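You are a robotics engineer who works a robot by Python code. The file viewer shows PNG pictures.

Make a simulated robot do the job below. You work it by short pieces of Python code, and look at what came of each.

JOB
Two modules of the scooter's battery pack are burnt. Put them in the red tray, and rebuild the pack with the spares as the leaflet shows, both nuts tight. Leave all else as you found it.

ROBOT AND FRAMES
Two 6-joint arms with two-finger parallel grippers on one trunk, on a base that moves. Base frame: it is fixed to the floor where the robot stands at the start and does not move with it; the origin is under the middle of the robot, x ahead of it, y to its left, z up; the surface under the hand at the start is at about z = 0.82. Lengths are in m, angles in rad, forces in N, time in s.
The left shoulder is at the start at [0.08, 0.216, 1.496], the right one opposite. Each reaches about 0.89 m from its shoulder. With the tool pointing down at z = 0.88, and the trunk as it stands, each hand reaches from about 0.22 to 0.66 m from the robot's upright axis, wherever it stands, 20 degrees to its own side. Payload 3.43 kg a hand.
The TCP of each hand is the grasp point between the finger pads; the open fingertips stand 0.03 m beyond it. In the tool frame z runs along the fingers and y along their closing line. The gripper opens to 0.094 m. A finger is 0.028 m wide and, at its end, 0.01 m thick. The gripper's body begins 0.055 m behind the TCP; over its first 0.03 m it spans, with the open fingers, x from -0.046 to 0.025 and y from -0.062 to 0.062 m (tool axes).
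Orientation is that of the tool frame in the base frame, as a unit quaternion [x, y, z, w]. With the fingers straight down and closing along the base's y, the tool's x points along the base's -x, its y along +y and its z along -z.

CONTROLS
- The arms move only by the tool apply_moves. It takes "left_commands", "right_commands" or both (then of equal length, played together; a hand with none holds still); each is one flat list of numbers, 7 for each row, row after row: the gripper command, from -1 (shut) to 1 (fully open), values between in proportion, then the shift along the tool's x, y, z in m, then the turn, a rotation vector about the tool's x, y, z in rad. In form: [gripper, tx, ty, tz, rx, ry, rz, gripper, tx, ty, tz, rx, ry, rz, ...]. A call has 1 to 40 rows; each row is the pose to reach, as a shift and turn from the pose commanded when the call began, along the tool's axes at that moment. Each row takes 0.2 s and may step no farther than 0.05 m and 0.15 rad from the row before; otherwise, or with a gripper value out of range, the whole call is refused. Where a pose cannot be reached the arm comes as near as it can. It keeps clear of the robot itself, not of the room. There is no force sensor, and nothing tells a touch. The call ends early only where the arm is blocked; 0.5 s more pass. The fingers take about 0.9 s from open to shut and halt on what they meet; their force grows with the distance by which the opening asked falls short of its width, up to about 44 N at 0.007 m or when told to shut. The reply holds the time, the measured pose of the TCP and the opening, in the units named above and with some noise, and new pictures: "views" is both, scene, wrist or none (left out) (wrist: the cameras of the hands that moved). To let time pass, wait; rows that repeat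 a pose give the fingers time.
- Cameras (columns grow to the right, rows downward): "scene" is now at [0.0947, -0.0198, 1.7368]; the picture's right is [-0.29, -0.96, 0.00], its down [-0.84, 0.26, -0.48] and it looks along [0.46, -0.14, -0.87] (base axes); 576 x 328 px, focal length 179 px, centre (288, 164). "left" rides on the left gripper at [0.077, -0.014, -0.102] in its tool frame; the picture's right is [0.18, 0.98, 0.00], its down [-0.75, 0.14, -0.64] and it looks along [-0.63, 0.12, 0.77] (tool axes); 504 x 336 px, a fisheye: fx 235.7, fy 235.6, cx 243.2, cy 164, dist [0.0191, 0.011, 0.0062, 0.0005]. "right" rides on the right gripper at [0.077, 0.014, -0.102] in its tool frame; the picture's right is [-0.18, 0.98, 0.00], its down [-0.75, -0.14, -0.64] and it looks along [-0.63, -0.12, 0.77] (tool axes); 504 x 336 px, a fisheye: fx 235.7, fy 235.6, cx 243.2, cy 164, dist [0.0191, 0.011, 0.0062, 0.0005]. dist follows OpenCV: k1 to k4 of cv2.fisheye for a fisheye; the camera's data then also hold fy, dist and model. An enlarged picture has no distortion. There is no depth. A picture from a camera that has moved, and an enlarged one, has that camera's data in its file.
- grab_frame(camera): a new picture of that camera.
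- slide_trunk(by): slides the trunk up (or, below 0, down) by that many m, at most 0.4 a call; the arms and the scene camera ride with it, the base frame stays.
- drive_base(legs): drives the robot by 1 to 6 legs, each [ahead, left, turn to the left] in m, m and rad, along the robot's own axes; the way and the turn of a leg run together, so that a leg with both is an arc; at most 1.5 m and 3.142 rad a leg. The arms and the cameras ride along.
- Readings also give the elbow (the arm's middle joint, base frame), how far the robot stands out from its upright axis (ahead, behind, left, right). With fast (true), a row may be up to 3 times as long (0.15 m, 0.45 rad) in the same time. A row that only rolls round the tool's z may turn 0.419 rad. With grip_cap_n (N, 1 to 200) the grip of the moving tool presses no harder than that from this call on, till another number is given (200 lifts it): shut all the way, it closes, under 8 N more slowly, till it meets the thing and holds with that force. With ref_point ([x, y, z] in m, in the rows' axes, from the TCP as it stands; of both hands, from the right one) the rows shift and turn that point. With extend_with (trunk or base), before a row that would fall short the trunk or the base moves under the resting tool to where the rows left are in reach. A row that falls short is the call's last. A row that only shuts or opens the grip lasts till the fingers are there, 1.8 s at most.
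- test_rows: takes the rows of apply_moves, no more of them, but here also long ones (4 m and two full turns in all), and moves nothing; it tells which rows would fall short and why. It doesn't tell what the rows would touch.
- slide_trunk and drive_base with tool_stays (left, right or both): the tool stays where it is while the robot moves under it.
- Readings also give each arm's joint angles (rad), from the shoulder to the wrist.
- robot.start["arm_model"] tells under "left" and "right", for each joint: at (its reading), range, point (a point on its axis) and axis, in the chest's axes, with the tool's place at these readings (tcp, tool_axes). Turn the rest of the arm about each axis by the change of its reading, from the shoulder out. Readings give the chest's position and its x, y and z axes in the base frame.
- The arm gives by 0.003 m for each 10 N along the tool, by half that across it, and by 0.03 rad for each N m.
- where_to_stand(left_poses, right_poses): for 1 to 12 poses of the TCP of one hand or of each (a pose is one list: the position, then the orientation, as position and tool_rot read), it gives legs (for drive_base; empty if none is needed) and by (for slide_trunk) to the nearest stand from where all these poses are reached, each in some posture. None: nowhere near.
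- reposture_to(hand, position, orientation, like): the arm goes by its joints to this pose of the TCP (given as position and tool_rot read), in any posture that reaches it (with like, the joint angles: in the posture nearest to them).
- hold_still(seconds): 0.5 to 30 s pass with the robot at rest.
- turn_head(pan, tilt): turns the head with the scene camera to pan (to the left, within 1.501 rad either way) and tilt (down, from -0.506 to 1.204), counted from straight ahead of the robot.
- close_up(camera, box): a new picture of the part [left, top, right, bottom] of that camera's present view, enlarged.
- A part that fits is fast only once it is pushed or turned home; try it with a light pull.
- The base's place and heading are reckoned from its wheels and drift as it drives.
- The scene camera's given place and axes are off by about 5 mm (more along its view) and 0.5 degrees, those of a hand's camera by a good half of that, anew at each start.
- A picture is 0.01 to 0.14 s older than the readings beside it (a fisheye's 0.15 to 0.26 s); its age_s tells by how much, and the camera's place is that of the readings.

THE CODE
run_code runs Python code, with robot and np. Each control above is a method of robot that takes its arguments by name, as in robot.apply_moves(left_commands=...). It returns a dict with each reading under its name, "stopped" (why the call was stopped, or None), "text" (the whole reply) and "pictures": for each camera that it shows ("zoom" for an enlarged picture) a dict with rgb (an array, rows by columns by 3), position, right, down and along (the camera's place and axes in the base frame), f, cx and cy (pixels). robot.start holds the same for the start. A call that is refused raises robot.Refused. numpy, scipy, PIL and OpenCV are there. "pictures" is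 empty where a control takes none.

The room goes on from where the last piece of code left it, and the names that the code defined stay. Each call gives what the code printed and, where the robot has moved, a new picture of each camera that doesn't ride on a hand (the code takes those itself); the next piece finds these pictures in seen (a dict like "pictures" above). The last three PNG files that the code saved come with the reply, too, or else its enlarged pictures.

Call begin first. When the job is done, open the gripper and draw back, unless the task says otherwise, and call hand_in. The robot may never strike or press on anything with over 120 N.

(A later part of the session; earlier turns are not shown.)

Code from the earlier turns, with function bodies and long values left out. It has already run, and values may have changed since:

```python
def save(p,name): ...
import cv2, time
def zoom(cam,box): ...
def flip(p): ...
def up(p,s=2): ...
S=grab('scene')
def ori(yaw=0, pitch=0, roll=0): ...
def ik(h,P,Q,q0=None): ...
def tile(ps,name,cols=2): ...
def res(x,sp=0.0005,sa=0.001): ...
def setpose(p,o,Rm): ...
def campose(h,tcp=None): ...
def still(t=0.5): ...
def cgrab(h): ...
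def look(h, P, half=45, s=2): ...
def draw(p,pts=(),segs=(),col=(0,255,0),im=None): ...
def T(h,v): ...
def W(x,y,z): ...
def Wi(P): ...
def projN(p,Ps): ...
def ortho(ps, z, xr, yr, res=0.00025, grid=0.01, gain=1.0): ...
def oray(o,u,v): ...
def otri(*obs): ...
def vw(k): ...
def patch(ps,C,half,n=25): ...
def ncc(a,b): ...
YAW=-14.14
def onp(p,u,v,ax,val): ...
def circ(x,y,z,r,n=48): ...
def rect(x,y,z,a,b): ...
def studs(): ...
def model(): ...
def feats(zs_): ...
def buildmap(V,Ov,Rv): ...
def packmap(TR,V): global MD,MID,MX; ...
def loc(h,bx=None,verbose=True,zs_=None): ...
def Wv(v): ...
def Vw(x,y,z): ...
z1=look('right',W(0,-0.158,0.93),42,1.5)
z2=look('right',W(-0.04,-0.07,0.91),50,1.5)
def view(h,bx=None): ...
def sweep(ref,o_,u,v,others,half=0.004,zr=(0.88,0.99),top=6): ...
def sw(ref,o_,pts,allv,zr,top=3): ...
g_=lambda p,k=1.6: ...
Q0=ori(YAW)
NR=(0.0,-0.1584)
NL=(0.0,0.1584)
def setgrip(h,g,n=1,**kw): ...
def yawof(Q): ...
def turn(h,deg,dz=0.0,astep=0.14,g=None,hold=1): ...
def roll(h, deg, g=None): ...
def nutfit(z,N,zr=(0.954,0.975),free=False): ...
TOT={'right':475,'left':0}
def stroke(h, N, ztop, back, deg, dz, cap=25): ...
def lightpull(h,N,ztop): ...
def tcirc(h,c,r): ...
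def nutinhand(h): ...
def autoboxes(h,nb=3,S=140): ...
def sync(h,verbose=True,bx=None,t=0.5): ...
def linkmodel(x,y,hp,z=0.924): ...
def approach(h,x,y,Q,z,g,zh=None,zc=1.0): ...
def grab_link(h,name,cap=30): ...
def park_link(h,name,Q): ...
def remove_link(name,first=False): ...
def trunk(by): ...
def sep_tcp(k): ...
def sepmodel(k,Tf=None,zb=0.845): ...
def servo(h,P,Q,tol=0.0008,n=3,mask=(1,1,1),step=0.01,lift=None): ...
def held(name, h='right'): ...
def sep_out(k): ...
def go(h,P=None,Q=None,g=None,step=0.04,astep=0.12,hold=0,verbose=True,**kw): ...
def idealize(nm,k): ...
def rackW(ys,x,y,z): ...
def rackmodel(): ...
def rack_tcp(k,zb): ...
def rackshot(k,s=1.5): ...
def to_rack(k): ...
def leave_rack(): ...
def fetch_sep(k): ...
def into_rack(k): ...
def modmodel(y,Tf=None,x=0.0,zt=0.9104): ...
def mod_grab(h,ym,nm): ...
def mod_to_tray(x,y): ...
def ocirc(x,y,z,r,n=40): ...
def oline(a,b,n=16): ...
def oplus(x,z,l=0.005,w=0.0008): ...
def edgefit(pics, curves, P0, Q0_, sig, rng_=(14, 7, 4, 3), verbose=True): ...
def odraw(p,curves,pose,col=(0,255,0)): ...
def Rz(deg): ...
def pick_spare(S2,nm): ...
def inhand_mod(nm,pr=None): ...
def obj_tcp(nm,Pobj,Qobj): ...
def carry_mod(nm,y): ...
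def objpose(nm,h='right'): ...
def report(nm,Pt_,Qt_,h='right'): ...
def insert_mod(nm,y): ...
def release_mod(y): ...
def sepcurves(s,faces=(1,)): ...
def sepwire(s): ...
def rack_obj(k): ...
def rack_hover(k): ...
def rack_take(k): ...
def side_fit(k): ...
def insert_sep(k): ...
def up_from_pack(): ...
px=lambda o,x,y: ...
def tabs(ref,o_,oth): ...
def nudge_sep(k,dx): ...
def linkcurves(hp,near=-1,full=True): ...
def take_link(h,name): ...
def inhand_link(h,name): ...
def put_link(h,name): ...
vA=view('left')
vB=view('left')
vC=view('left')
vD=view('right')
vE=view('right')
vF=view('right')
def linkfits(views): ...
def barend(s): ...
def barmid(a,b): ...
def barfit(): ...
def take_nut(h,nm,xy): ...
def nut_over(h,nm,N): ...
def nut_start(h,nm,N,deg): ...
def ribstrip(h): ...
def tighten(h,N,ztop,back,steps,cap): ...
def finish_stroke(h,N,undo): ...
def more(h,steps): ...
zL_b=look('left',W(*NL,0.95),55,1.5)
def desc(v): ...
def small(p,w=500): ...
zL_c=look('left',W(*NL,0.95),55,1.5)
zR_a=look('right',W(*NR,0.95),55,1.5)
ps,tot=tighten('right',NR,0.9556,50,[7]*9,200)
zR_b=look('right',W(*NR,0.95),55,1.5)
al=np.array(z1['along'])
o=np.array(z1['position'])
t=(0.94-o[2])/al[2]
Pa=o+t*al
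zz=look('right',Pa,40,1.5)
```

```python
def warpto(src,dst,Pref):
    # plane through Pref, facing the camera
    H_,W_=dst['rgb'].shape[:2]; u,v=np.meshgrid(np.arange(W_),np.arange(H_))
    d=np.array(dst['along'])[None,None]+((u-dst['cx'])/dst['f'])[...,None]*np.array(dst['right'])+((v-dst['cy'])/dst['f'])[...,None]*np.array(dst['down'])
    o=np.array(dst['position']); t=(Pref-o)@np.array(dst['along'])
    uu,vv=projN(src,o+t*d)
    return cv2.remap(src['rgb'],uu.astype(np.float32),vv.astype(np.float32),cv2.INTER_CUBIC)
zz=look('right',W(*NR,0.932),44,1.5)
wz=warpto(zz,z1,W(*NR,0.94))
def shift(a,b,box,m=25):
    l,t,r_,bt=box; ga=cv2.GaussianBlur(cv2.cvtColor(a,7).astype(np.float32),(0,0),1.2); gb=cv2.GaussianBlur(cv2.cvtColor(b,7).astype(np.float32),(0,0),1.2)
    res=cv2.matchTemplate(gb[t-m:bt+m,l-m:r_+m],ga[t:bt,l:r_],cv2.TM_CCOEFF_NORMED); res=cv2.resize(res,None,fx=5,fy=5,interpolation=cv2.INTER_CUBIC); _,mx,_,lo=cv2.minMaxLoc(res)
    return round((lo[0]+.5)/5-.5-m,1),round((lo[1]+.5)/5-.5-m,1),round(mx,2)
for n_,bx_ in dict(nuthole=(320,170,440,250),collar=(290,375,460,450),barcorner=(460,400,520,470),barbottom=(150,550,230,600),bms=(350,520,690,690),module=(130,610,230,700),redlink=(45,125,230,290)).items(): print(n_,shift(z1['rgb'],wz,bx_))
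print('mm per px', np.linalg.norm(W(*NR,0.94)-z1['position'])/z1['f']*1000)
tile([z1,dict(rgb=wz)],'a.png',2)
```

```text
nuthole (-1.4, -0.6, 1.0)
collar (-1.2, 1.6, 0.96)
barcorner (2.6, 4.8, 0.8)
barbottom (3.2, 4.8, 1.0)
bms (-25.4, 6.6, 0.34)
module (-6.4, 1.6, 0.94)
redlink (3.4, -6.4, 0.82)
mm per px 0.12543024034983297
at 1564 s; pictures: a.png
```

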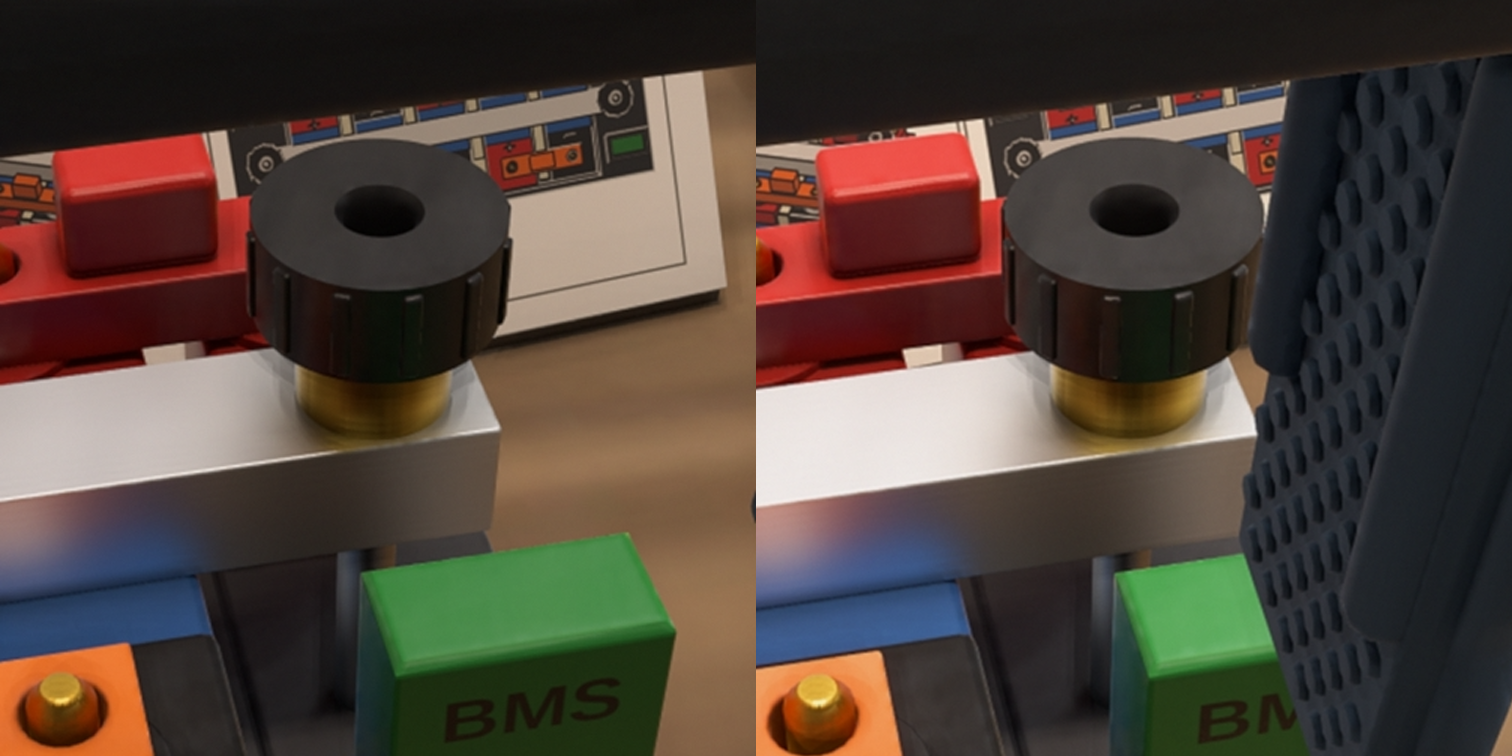

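```python
go('right',W(*NR,1.015),Q0); sync('right')
go('right',W(*NR,0.995),Q0); sync('right')
go('right',W(*NR,0.9735),Q0); sync('right')
ps,tot=tighten('right',NR,0.9556,48,[],200)
ps,tot=more('right',[-2,-2,-3,-3,-5,-5,-5,-5])
save(ps,'a.png')
```

```text
right at [ 0.4997 -0.2257  1.017 ] err mm [ 0.7 -3.2  2. ] ang [0.1 0.2 0.1] w 0.0484 t 1564.6
loc right inl 566 / 640 pack 22 pos [   0.9 -161.5 1018.1] vis-read [-0.4 -0.1  0.9] vis-cmd [ 0.9 -3.1  3.1] rot-cmd [1.  0.9 2. ] sd [0.2 0.2 0.2]
right at [ 0.5009 -0.2224  0.9915] err mm [ 1.9  0.1 -3.5] ang [0.  0.  0.1] w 0.0484 t 1565.8
loc right inl 370 / 424 pack 25 pos [   0.9 -158.   992.6] vis-read [-0.7 -0.2  1. ] vis-cmd [ 0.9  0.4 -2.4] rot-cmd [1.3 1.2 1.8] sd [0.2 0.2 0.2]
right at [ 0.5011 -0.2221  0.9739] err mm [2.1 0.4 0.4] ang [-0.3  0.2 -0.3] w 0.0484 t 1567.6
loc right inl 293 / 345 pack 16 pos [   1.8 -157.5  973.8] vis-read [ 0.1  0.  -0.1] vis-cmd [1.8 0.9 0.3] rot-cmd [-5.9  2.3 -4.7] sd [0.2 0.2 0.3]
right turned 48 pos [  -0.7 -158.8  975.2] cmd [   1.8 -157.5  973.8] lag deg [-0.   0.1  0.2] q6 -0.606 w 0.0484
right grip 0.0282 pos [  -0.2 -159.5  971.6] t 1570.8
-1460 lag -0.31 w 0.0282 q6 -0.632
-1458 lag -0.39 w 0.0282 q6 -0.667
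-1455 lag -0.6 w 0.0282 q6 -0.716
-1452 lag -0.3 w 0.0282 q6 -0.77
-1447 lag -0.07 w 0.0282 q6 -0.866
-1442 lag -0.36 w 0.0282 q6 -0.946
-1437 lag -0.28 w 0.0282 q6 -1.033
-1432 lag -0.5 w 0.0282 q6 -1.117
at 1580 s; pictures: scene, a.png
```

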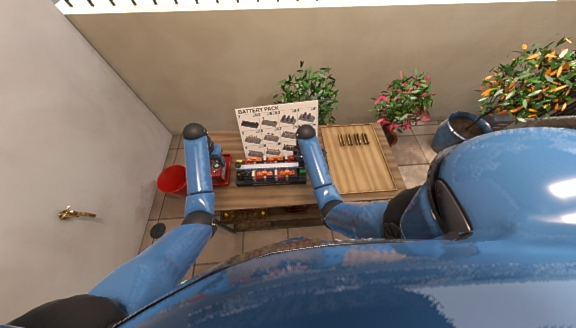

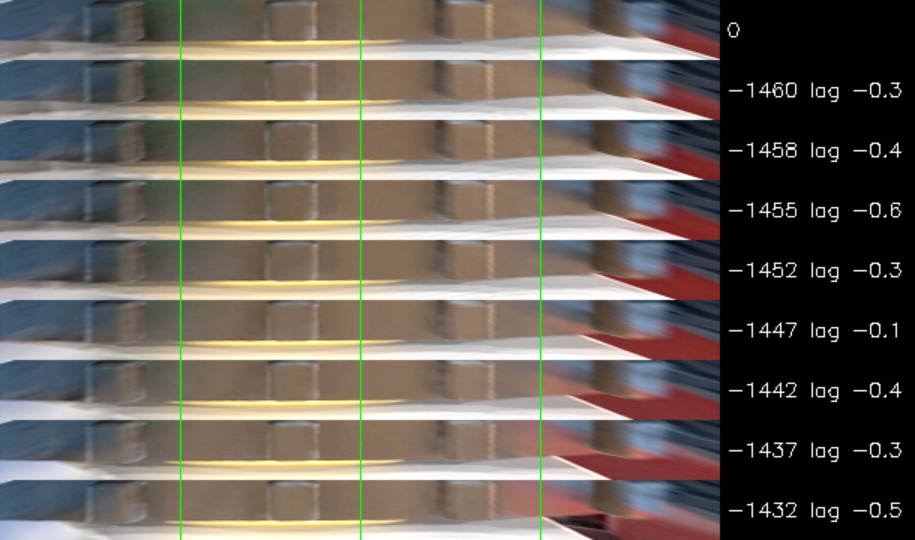

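```python
ps,tot=more('right',[10,10,5,5,4,4,4,4,4])
save(ps,'a.png')
```

```text
-1442 lag 0.26 w 0.0279 q6 -0.956
-1452 lag 0.31 w 0.0279 q6 -0.78
-1457 lag 0.42 w 0.0279 q6 -0.695
-1462 lag 0.49 w 0.0279 q6 -0.611
-1466 lag 1.01 w 0.0278 q6 -0.548
-1470 lag 1.84 w 0.0279 q6 -0.496
-1474 lag 1.26 w 0.0287 q6 -0.412
-1478 lag 1.05 w 0.0291 q6 -0.34
-1482 lag 1.0 w 0.0296 q6 -0.271
at 1590 s; pictures: scene, a.png
```

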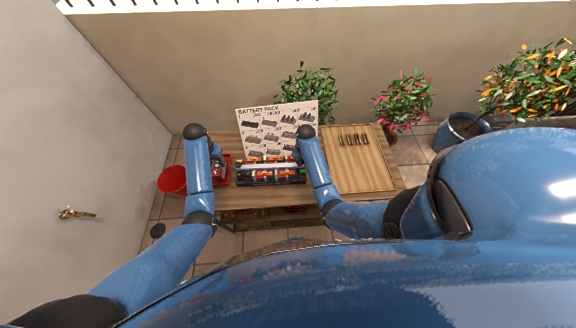

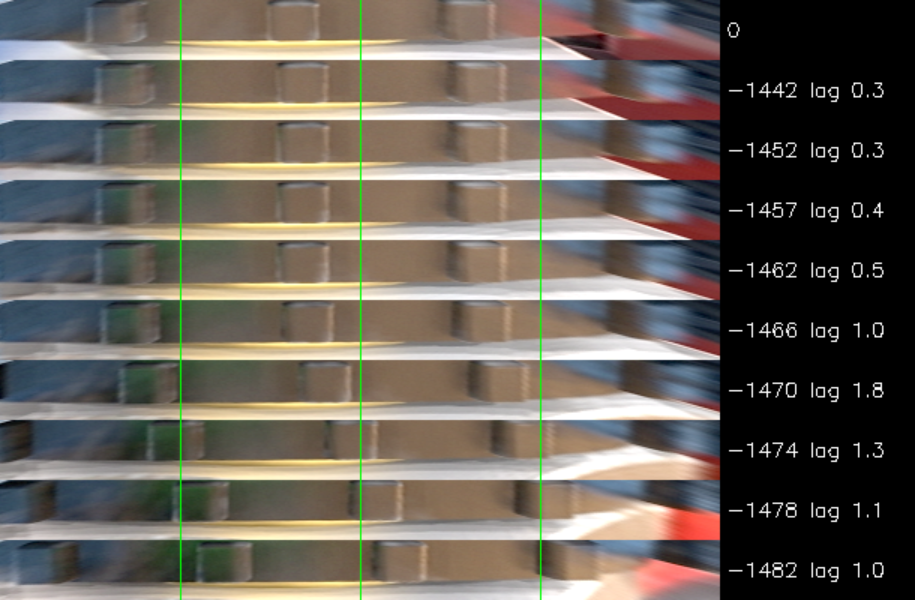

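```python
TOT['right']=-1463
pz,ztR=finish_stroke('right',NR,-28)
zR_c=look('right',W(*NR,0.95),55,1.5)
tile([zR_b,zR_c],'b.png',2)
```

```text
right grip 0.0473 pos [  -1.2 -159.6  970.7] t 1591.4
right turned -28 pos [  -3.  -159.3  971.4] cmd [  -0.  -158.4  972.1] lag deg [ 0.1 -0.1  0. ] q6 0.237 w 0.0473
loc right inl 274 / 321 pack 19 pos [  -1.9 -158.8  971.6] vis-read [1.  0.5 0.4] vis-cmd [-1.9 -0.4 -0.5] rot-cmd [ 1.   1.4 -0.1] sd [0.2 0.2 0.3]
TOTAL -1463 nut top 957.0
at 1593 s; pictures: scene, b.png
```

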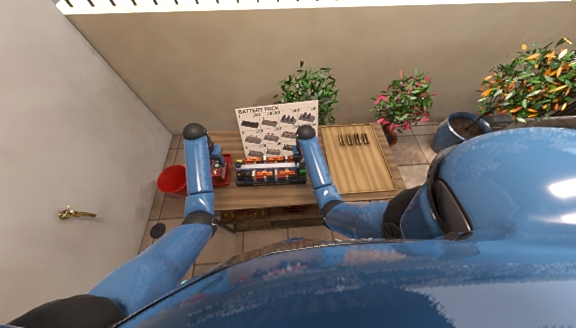

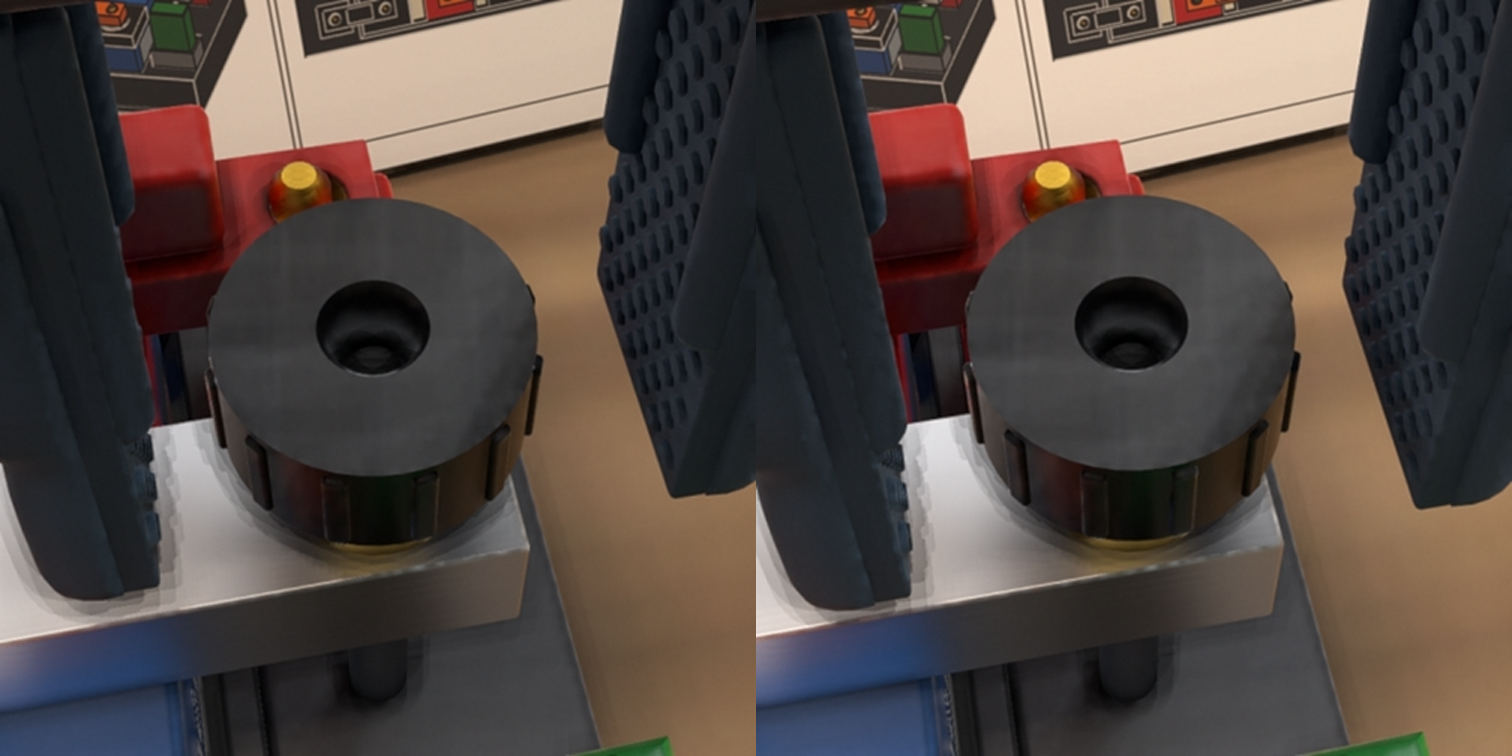

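```python
for k in ['vA','vB','vC','vD','vE','vF','vM','vN','vO']:
    v=globals()[k][0]; print(k, np.round(Wi(v['tcp'][0])*1000) if 'tcp' in v else v.keys())
go('right',W(*NR,1.015),Q0)
```

```text
vA [ -30.  121. 1029.]
vB [   2.   70. 1042.]
vC [-101.   80. 1008.]
vD [ -30. -119. 1030.]
vE [ -98.  -80. 1010.]
vF [  14.  -39. 1031.]
vM [  14.  -14. 1030.]
vN [ -62.   31. 1021.]
vO [ -30.  -71. 1029.]
right at [ 0.4962 -0.2252  1.0136] err mm [-2.8 -2.7 -1.4] ang [ 0.1 -0.1  0. ] w 0.0473 t 1593.6
at 1594 s; pictures: scene
```

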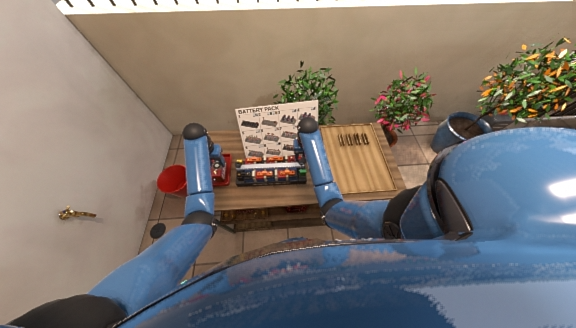

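```python
setgrip('right',1); setgrip('left',1)
go('right',*vD[0]['tcp']); sync('right'); fD=view('right')
go('right',*vE[0]['tcp']); sync('right'); fE=view('right')
go('right',*vF[0]['tcp']); sync('right'); fF=view('right')
go('right',W(-0.02,-0.24,1.02),Q0)
go('left',*vA[0]['tcp']); sync('left'); fA=view('left')
go('left',*vC[0]['tcp']); sync('left'); fC=view('left')
go('left',*vB[0]['tcp']); sync('left'); fB=view('left')
go('left',W(-0.02,0.24,1.02),Q0)
linkfits([fA,fB,fC,fD,fE,fF])
tile([up(flip(v[0]),1.5) for v in (fA,fD,fC,fE)],'a.png',2)
tile([up(flip(v[0]),1.5) for v in (fB,fF)],'b.png',2)
```

```text
right at [ 0.4961 -0.2251  1.0131] err mm [-2.9 -2.6 -1.9] ang [ 0.1 -0.1  0. ] w 0.0941 t 1594.5
right grip 0.0941 pos [  -2.2 -161.6 1013.1] t 1594.5
left at [0.5762 0.1707 1.0241] err mm [-0.8  2.   4.1] ang [ 0.1 -0.1  0.2] w 0.0936 t 1595.7
left grip 0.0936 pos [ -21.2  241.7 1024.1] t 1595.7
right at [ 0.4784 -0.1786  1.0295] err mm [-1.1 -1.5 -0.4] ang [ 0.1 -0.4  0.2] w 0.0941 t 1597.3
loc right inl 370 / 420 pack 8 pos [ -30.7 -119.7 1028.9] vis-read [-0.3  1.4 -0.6] vis-cmd [-0.6 -0.5 -1. ] rot-cmd [ 4.2 -4.4  0.6] sd [0.2 0.2 0.3]
right at [ 0.4226 -0.1232  1.0119] err mm [-0.8 -0.2  1.6] ang [-0.2  0.3  0. ] w 0.0941 t 1599.5
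loc right inl 107 / 124 pack 8 pos [ -97.8  -80.5 1011.9] vis-read [ 1.5 -0.2 -0.4] vis-cmd [-0.2 -0.   1.6] rot-cmd [-3.6  4.4  0.5] sd [0.3 0.3 0.4]
right at [ 0.5444 -0.1112  1.0312] err mm [ 3.  -1.3  0.5] ang [ 0.2 -0.3 -0.2] w 0.0941 t 1601.3
loc right inl 375 / 434 pack 24 pos [  15.9  -39.8 1031.8] vis-read [-1.  -0.6  1. ] vis-cmd [ 2.4 -0.9  1.1] rot-cmd [ 2.8 -3.9 -4. ] sd [0.2 0.2 0.2]
right at [ 0.4594 -0.2935  1.0184] err mm [-0.3  3.2 -1.6] ang [0.  0.1 0.2] w 0.0941 t 1603.6
left at [0.5327 0.0554 1.0304] err mm [-4.9 -0.   1.6] ang [ 0.1 -0.1  0.4] w 0.0936 t 1605.2
loc left inl 361 / 398 pack 22 pos [ -35.   119.7 1029.5] vis-read [ 0.4  0.5 -1.1] vis-cmd [-4.5 -0.9  0.7] rot-cmd [1.7 0.1 8.3] sd [0.3 0.2 0.3]
left at [0.4586 0.0315 1.0083] err mm [-0.8 -1.6 -0.1] ang [ 0.1 -0.3 -0.4] w 0.0936 t 1607.2
loc left inl 92 / 103 pack 4 pos [-100.3   80.1 1008.3] vis-read [ 0.9  0.1 -0.5] vis-cmd [ 0.6  0.3 -0.1] rot-cmd [ 2.7 -4.1 -6.5] sd [0.4 0.3 0.4]
left at [ 0.5582 -0.0006  1.0442] err mm [1.8 1.1 2.4] ang [-0.1  0.2  0.1] w 0.0936 t 1608.7
loc left inl 656 / 768 pack 41 pos [   2.8   71.9 1042.7] vis-read [-0.4  1.  -1.3] vis-cmd [1.1 2.2 1. ] rot-cmd [-3.7  3.3 -1.6] sd [0.2 0.1 0.2]
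left at [0.5789 0.1659 1.0199] err mm [ 1.9 -2.8 -0.1] ang [-0.2 -0.1  0.4] w 0.0936 t 1610.8
black 8 fit d mm [ 0.9 -0.7 -0.6] rot deg [ 0.41 -1.25 -0.23] good 314 / 672
red 5 fit d mm [-0.8 -0.6  0.2] rot deg [-0.44 -1.01 -0.26] good 224 / 420
F23 10 fit d mm [-0.1  0.4 -0.3] rot deg [ 0.32 -2.07 -0.04] good 438 / 840
F45 7 fit d mm [-1.1  0.5  0.2] rot deg [-0.1  -1.63 -0.11] good 410 / 588
B12 3 fit d mm [ 0.3  0.1 -0.2] rot deg [-0.35 -0.36 -0.16] good 171 / 252
B34 2 fit d mm [-0.3  0.5  0.3] rot deg [ 0.71 -1.12  0.64] good 144 / 168
at 1611 s; pictures: scene, a.png, b.png
```

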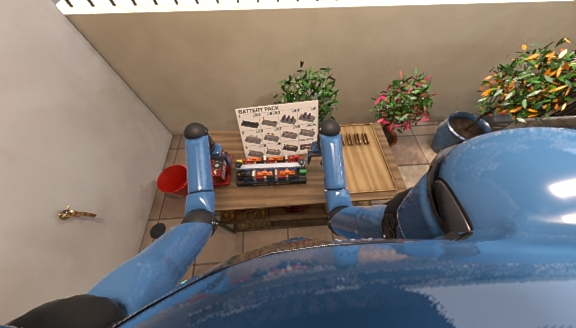

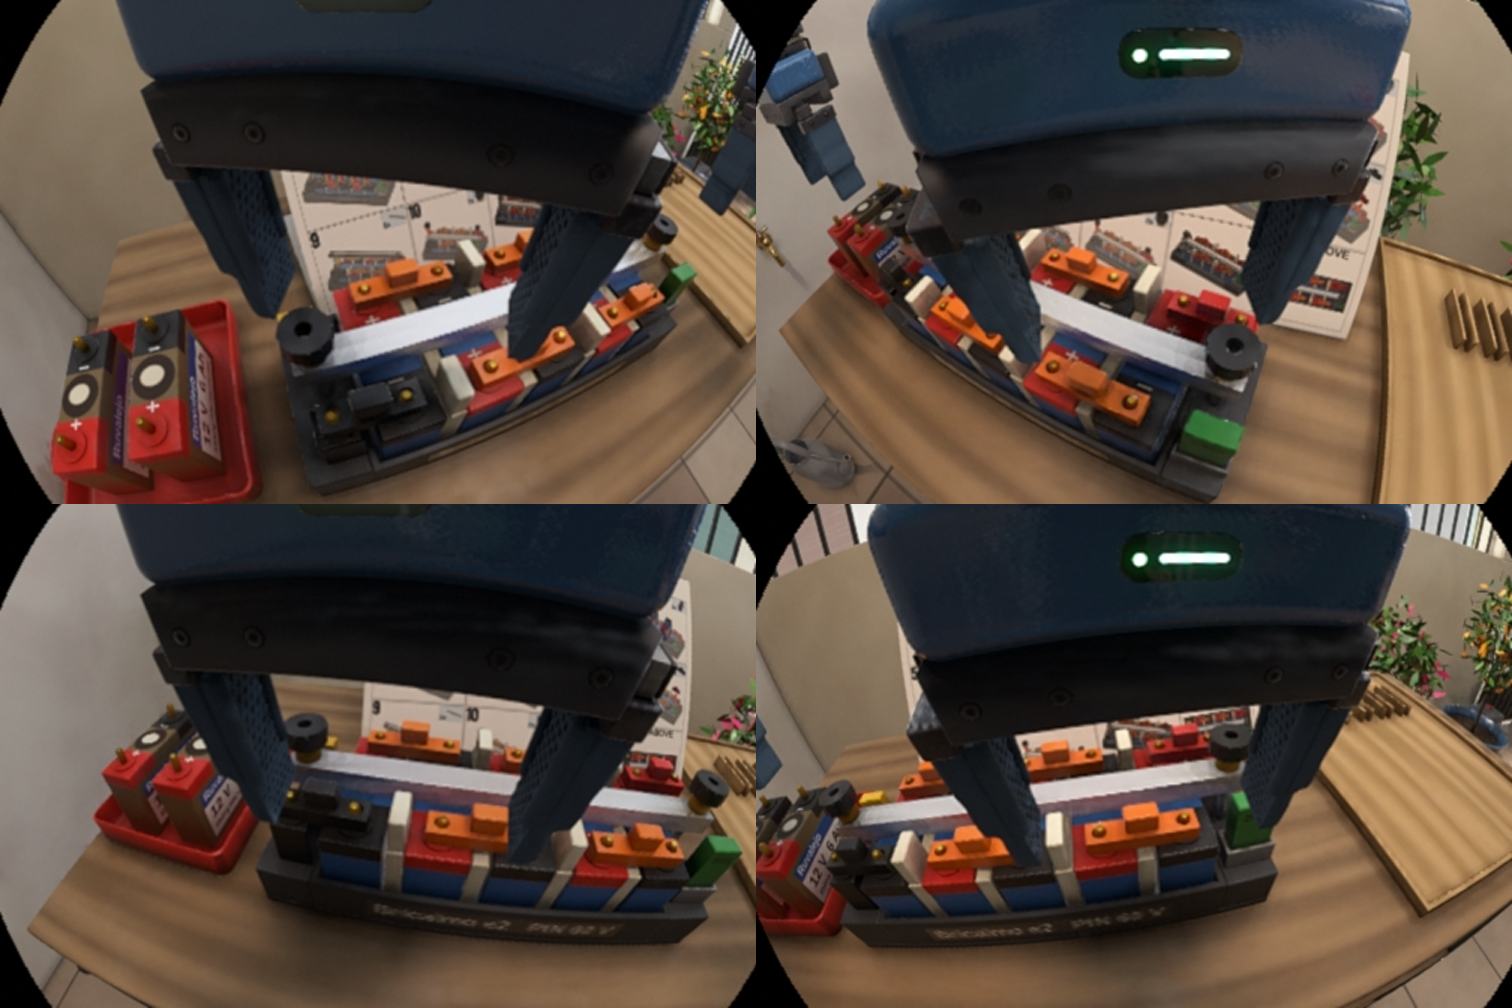

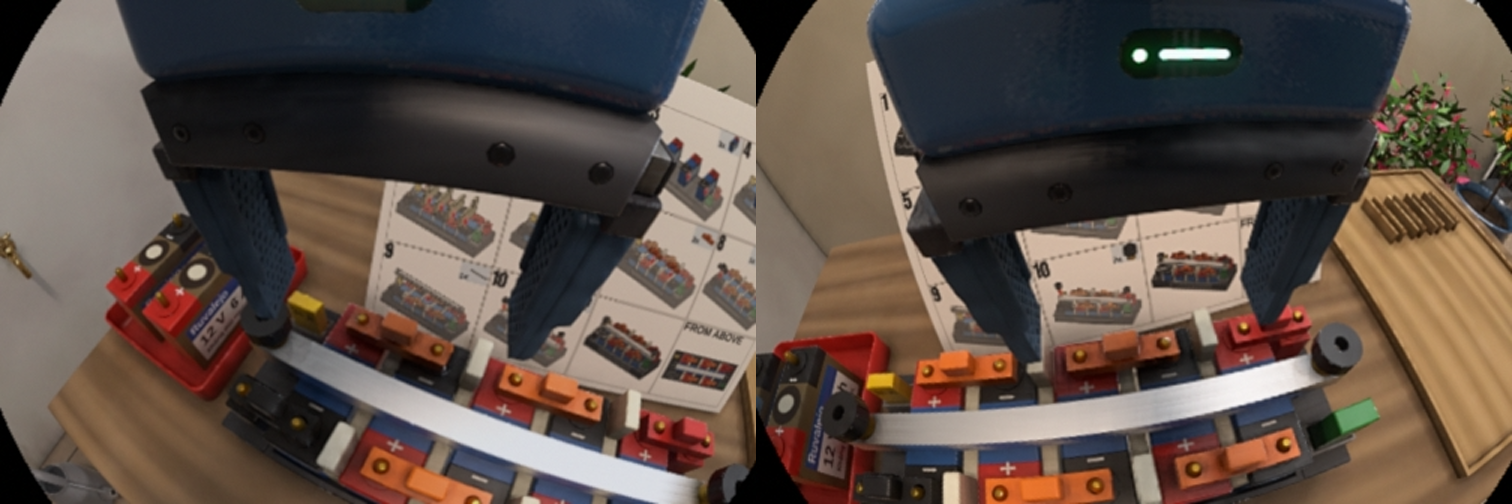

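```python
go('left',W(-0.10,0.33,1.03),Q0)
go('right',W(-0.10,-0.30,1.03),Q0)
still(3)
zf=zoom('scene',[185,125,325,210])
zl2=zoom('scene',[285,128,325,160])
save(up(zf,2),'a.png'); save(up(zl2,1.5),'b.png')
tile([up(dict(S),1.3) if 'f' in S else S, up(robot.grab_frame(camera='scene')['pictures']['scene'],1.3)],'c.png',2)
```

```text
left at [0.5211 0.2726 1.0312] err mm [-0.3 -2.9  1.2] ang [-0.2 -0.1  0.4] w 0.0936 t 1612.2
Traceback (most recent call last):
  File "code139", line 2, in <module>
    go('right',W(-0.10,-0.30,1.03),Q0)
    ~~^^^^^^^^^^^^^^^^^^^^^^^^^^^^^^^^
  File "code69", line 9, in go
    if e>0.001 or m<0.008: raise RuntimeError('unreachable %s err %.4f margin %.3f q %s'%(np.round(Wi(rw[0]),3),e,m,q))
                           ^^^^^^^^^^^^^^^^^^^^^^^^^^^^^^^^^^^^^^^^^^^^^^^^^^^^^^^^^^^^^^^^^^^^^^^^^^^^^^^^^^^^^^^^^^^^
RuntimeError: unreachable [-0.073 -0.28   1.027] err 0.0000 margin -0.008 q [ 0.3208 -0.0129  0.      2.028   0.     -2.015  -0.0741]
at 1612 s; pictures: scene
```

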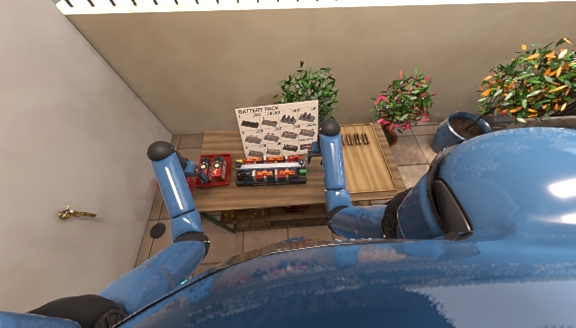

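```python
for pt in (12,-12):
    q,e,m=ik('right',W(-0.10,-0.31,1.04),ori(YAW,pt),None); print(pt,e,m)
    if e<0.001 and m>0.02: break
go('right',W(-0.10,-0.31,1.04),ori(YAW,pt))
go('left',W(-0.14,0.33,1.05),ori(YAW,pt))
still(3)
zf=zoom('scene',[185,125,325,210])
zl2=zoom('scene',[285,128,325,160])
save(up(zf,2),'a.png'); save(up(zl2,1.5),'b.png')
now=robot.grab_frame(camera='scene')['pictures']['scene']
tile([dict(rgb=cv2.resize(p_['rgb'],None,fx=1.35,fy=1.35,interpolation=cv2.INTER_CUBIC)) for p_ in (robot.start['pictures']['scene'],now)],'c.png',2)
```

```text
12 9.37834651607689e-11 0.1672856425080147
right at [ 0.3616 -0.3431  1.0394] err mm [-3.4  2.  -0.6] ang [-0.   0.1  0.3] w 0.0941 t 1613.3
left at [0.4817 0.2838 1.0504] err mm [-0.9 -1.5  0.4] ang [ 0.1 -0.2  0.3] w 0.0936 t 1614.8
at 1618 s; pictures: scene, a.png, b.png, c.png
```

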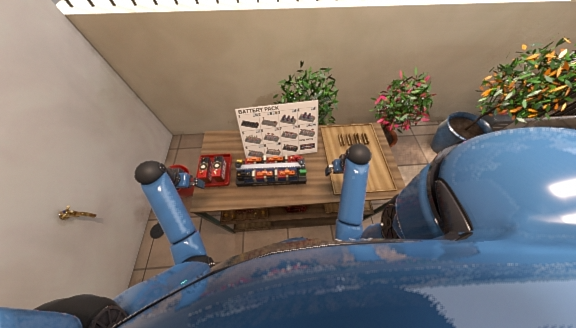

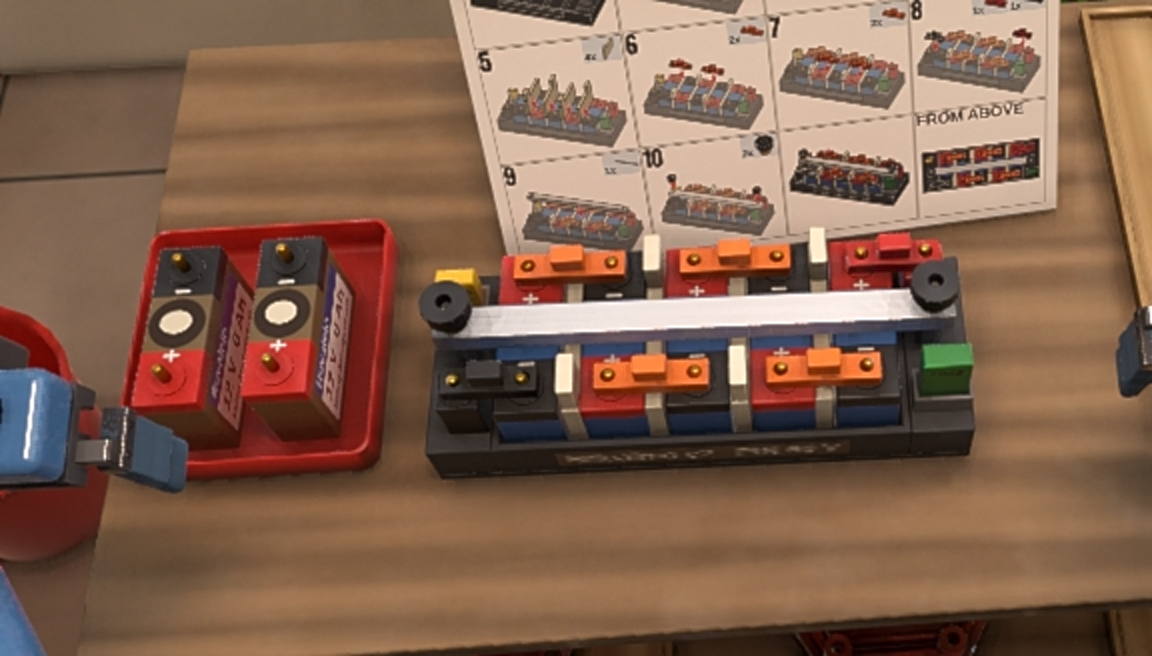

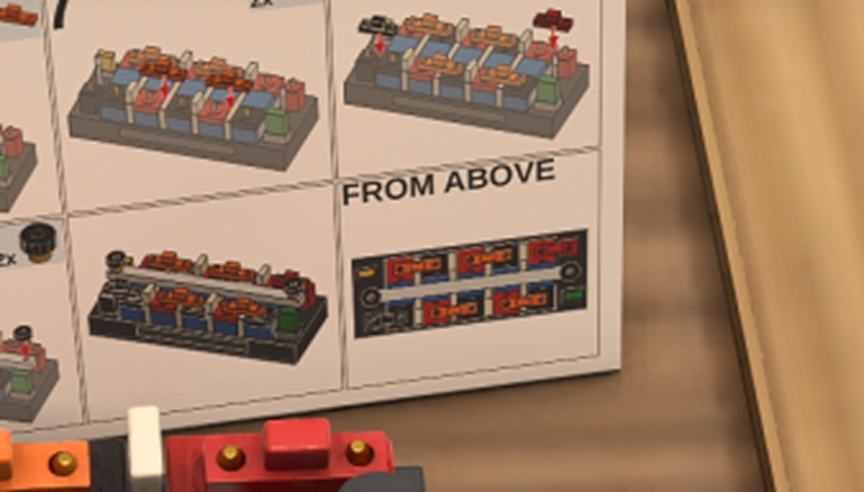

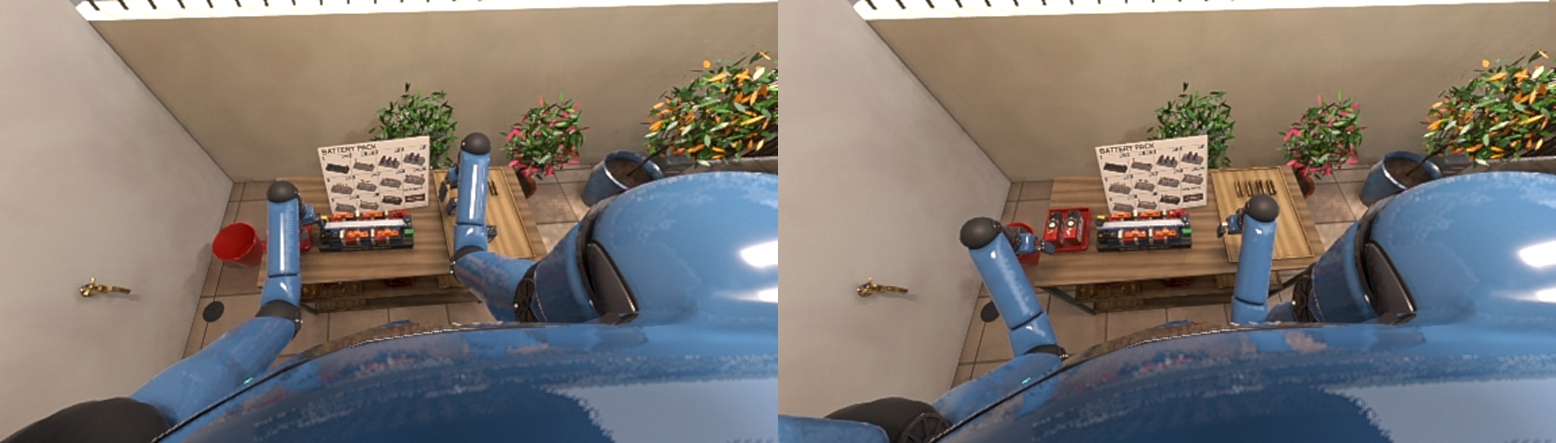

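Request:
hand_in()

```text
Handed in.
```

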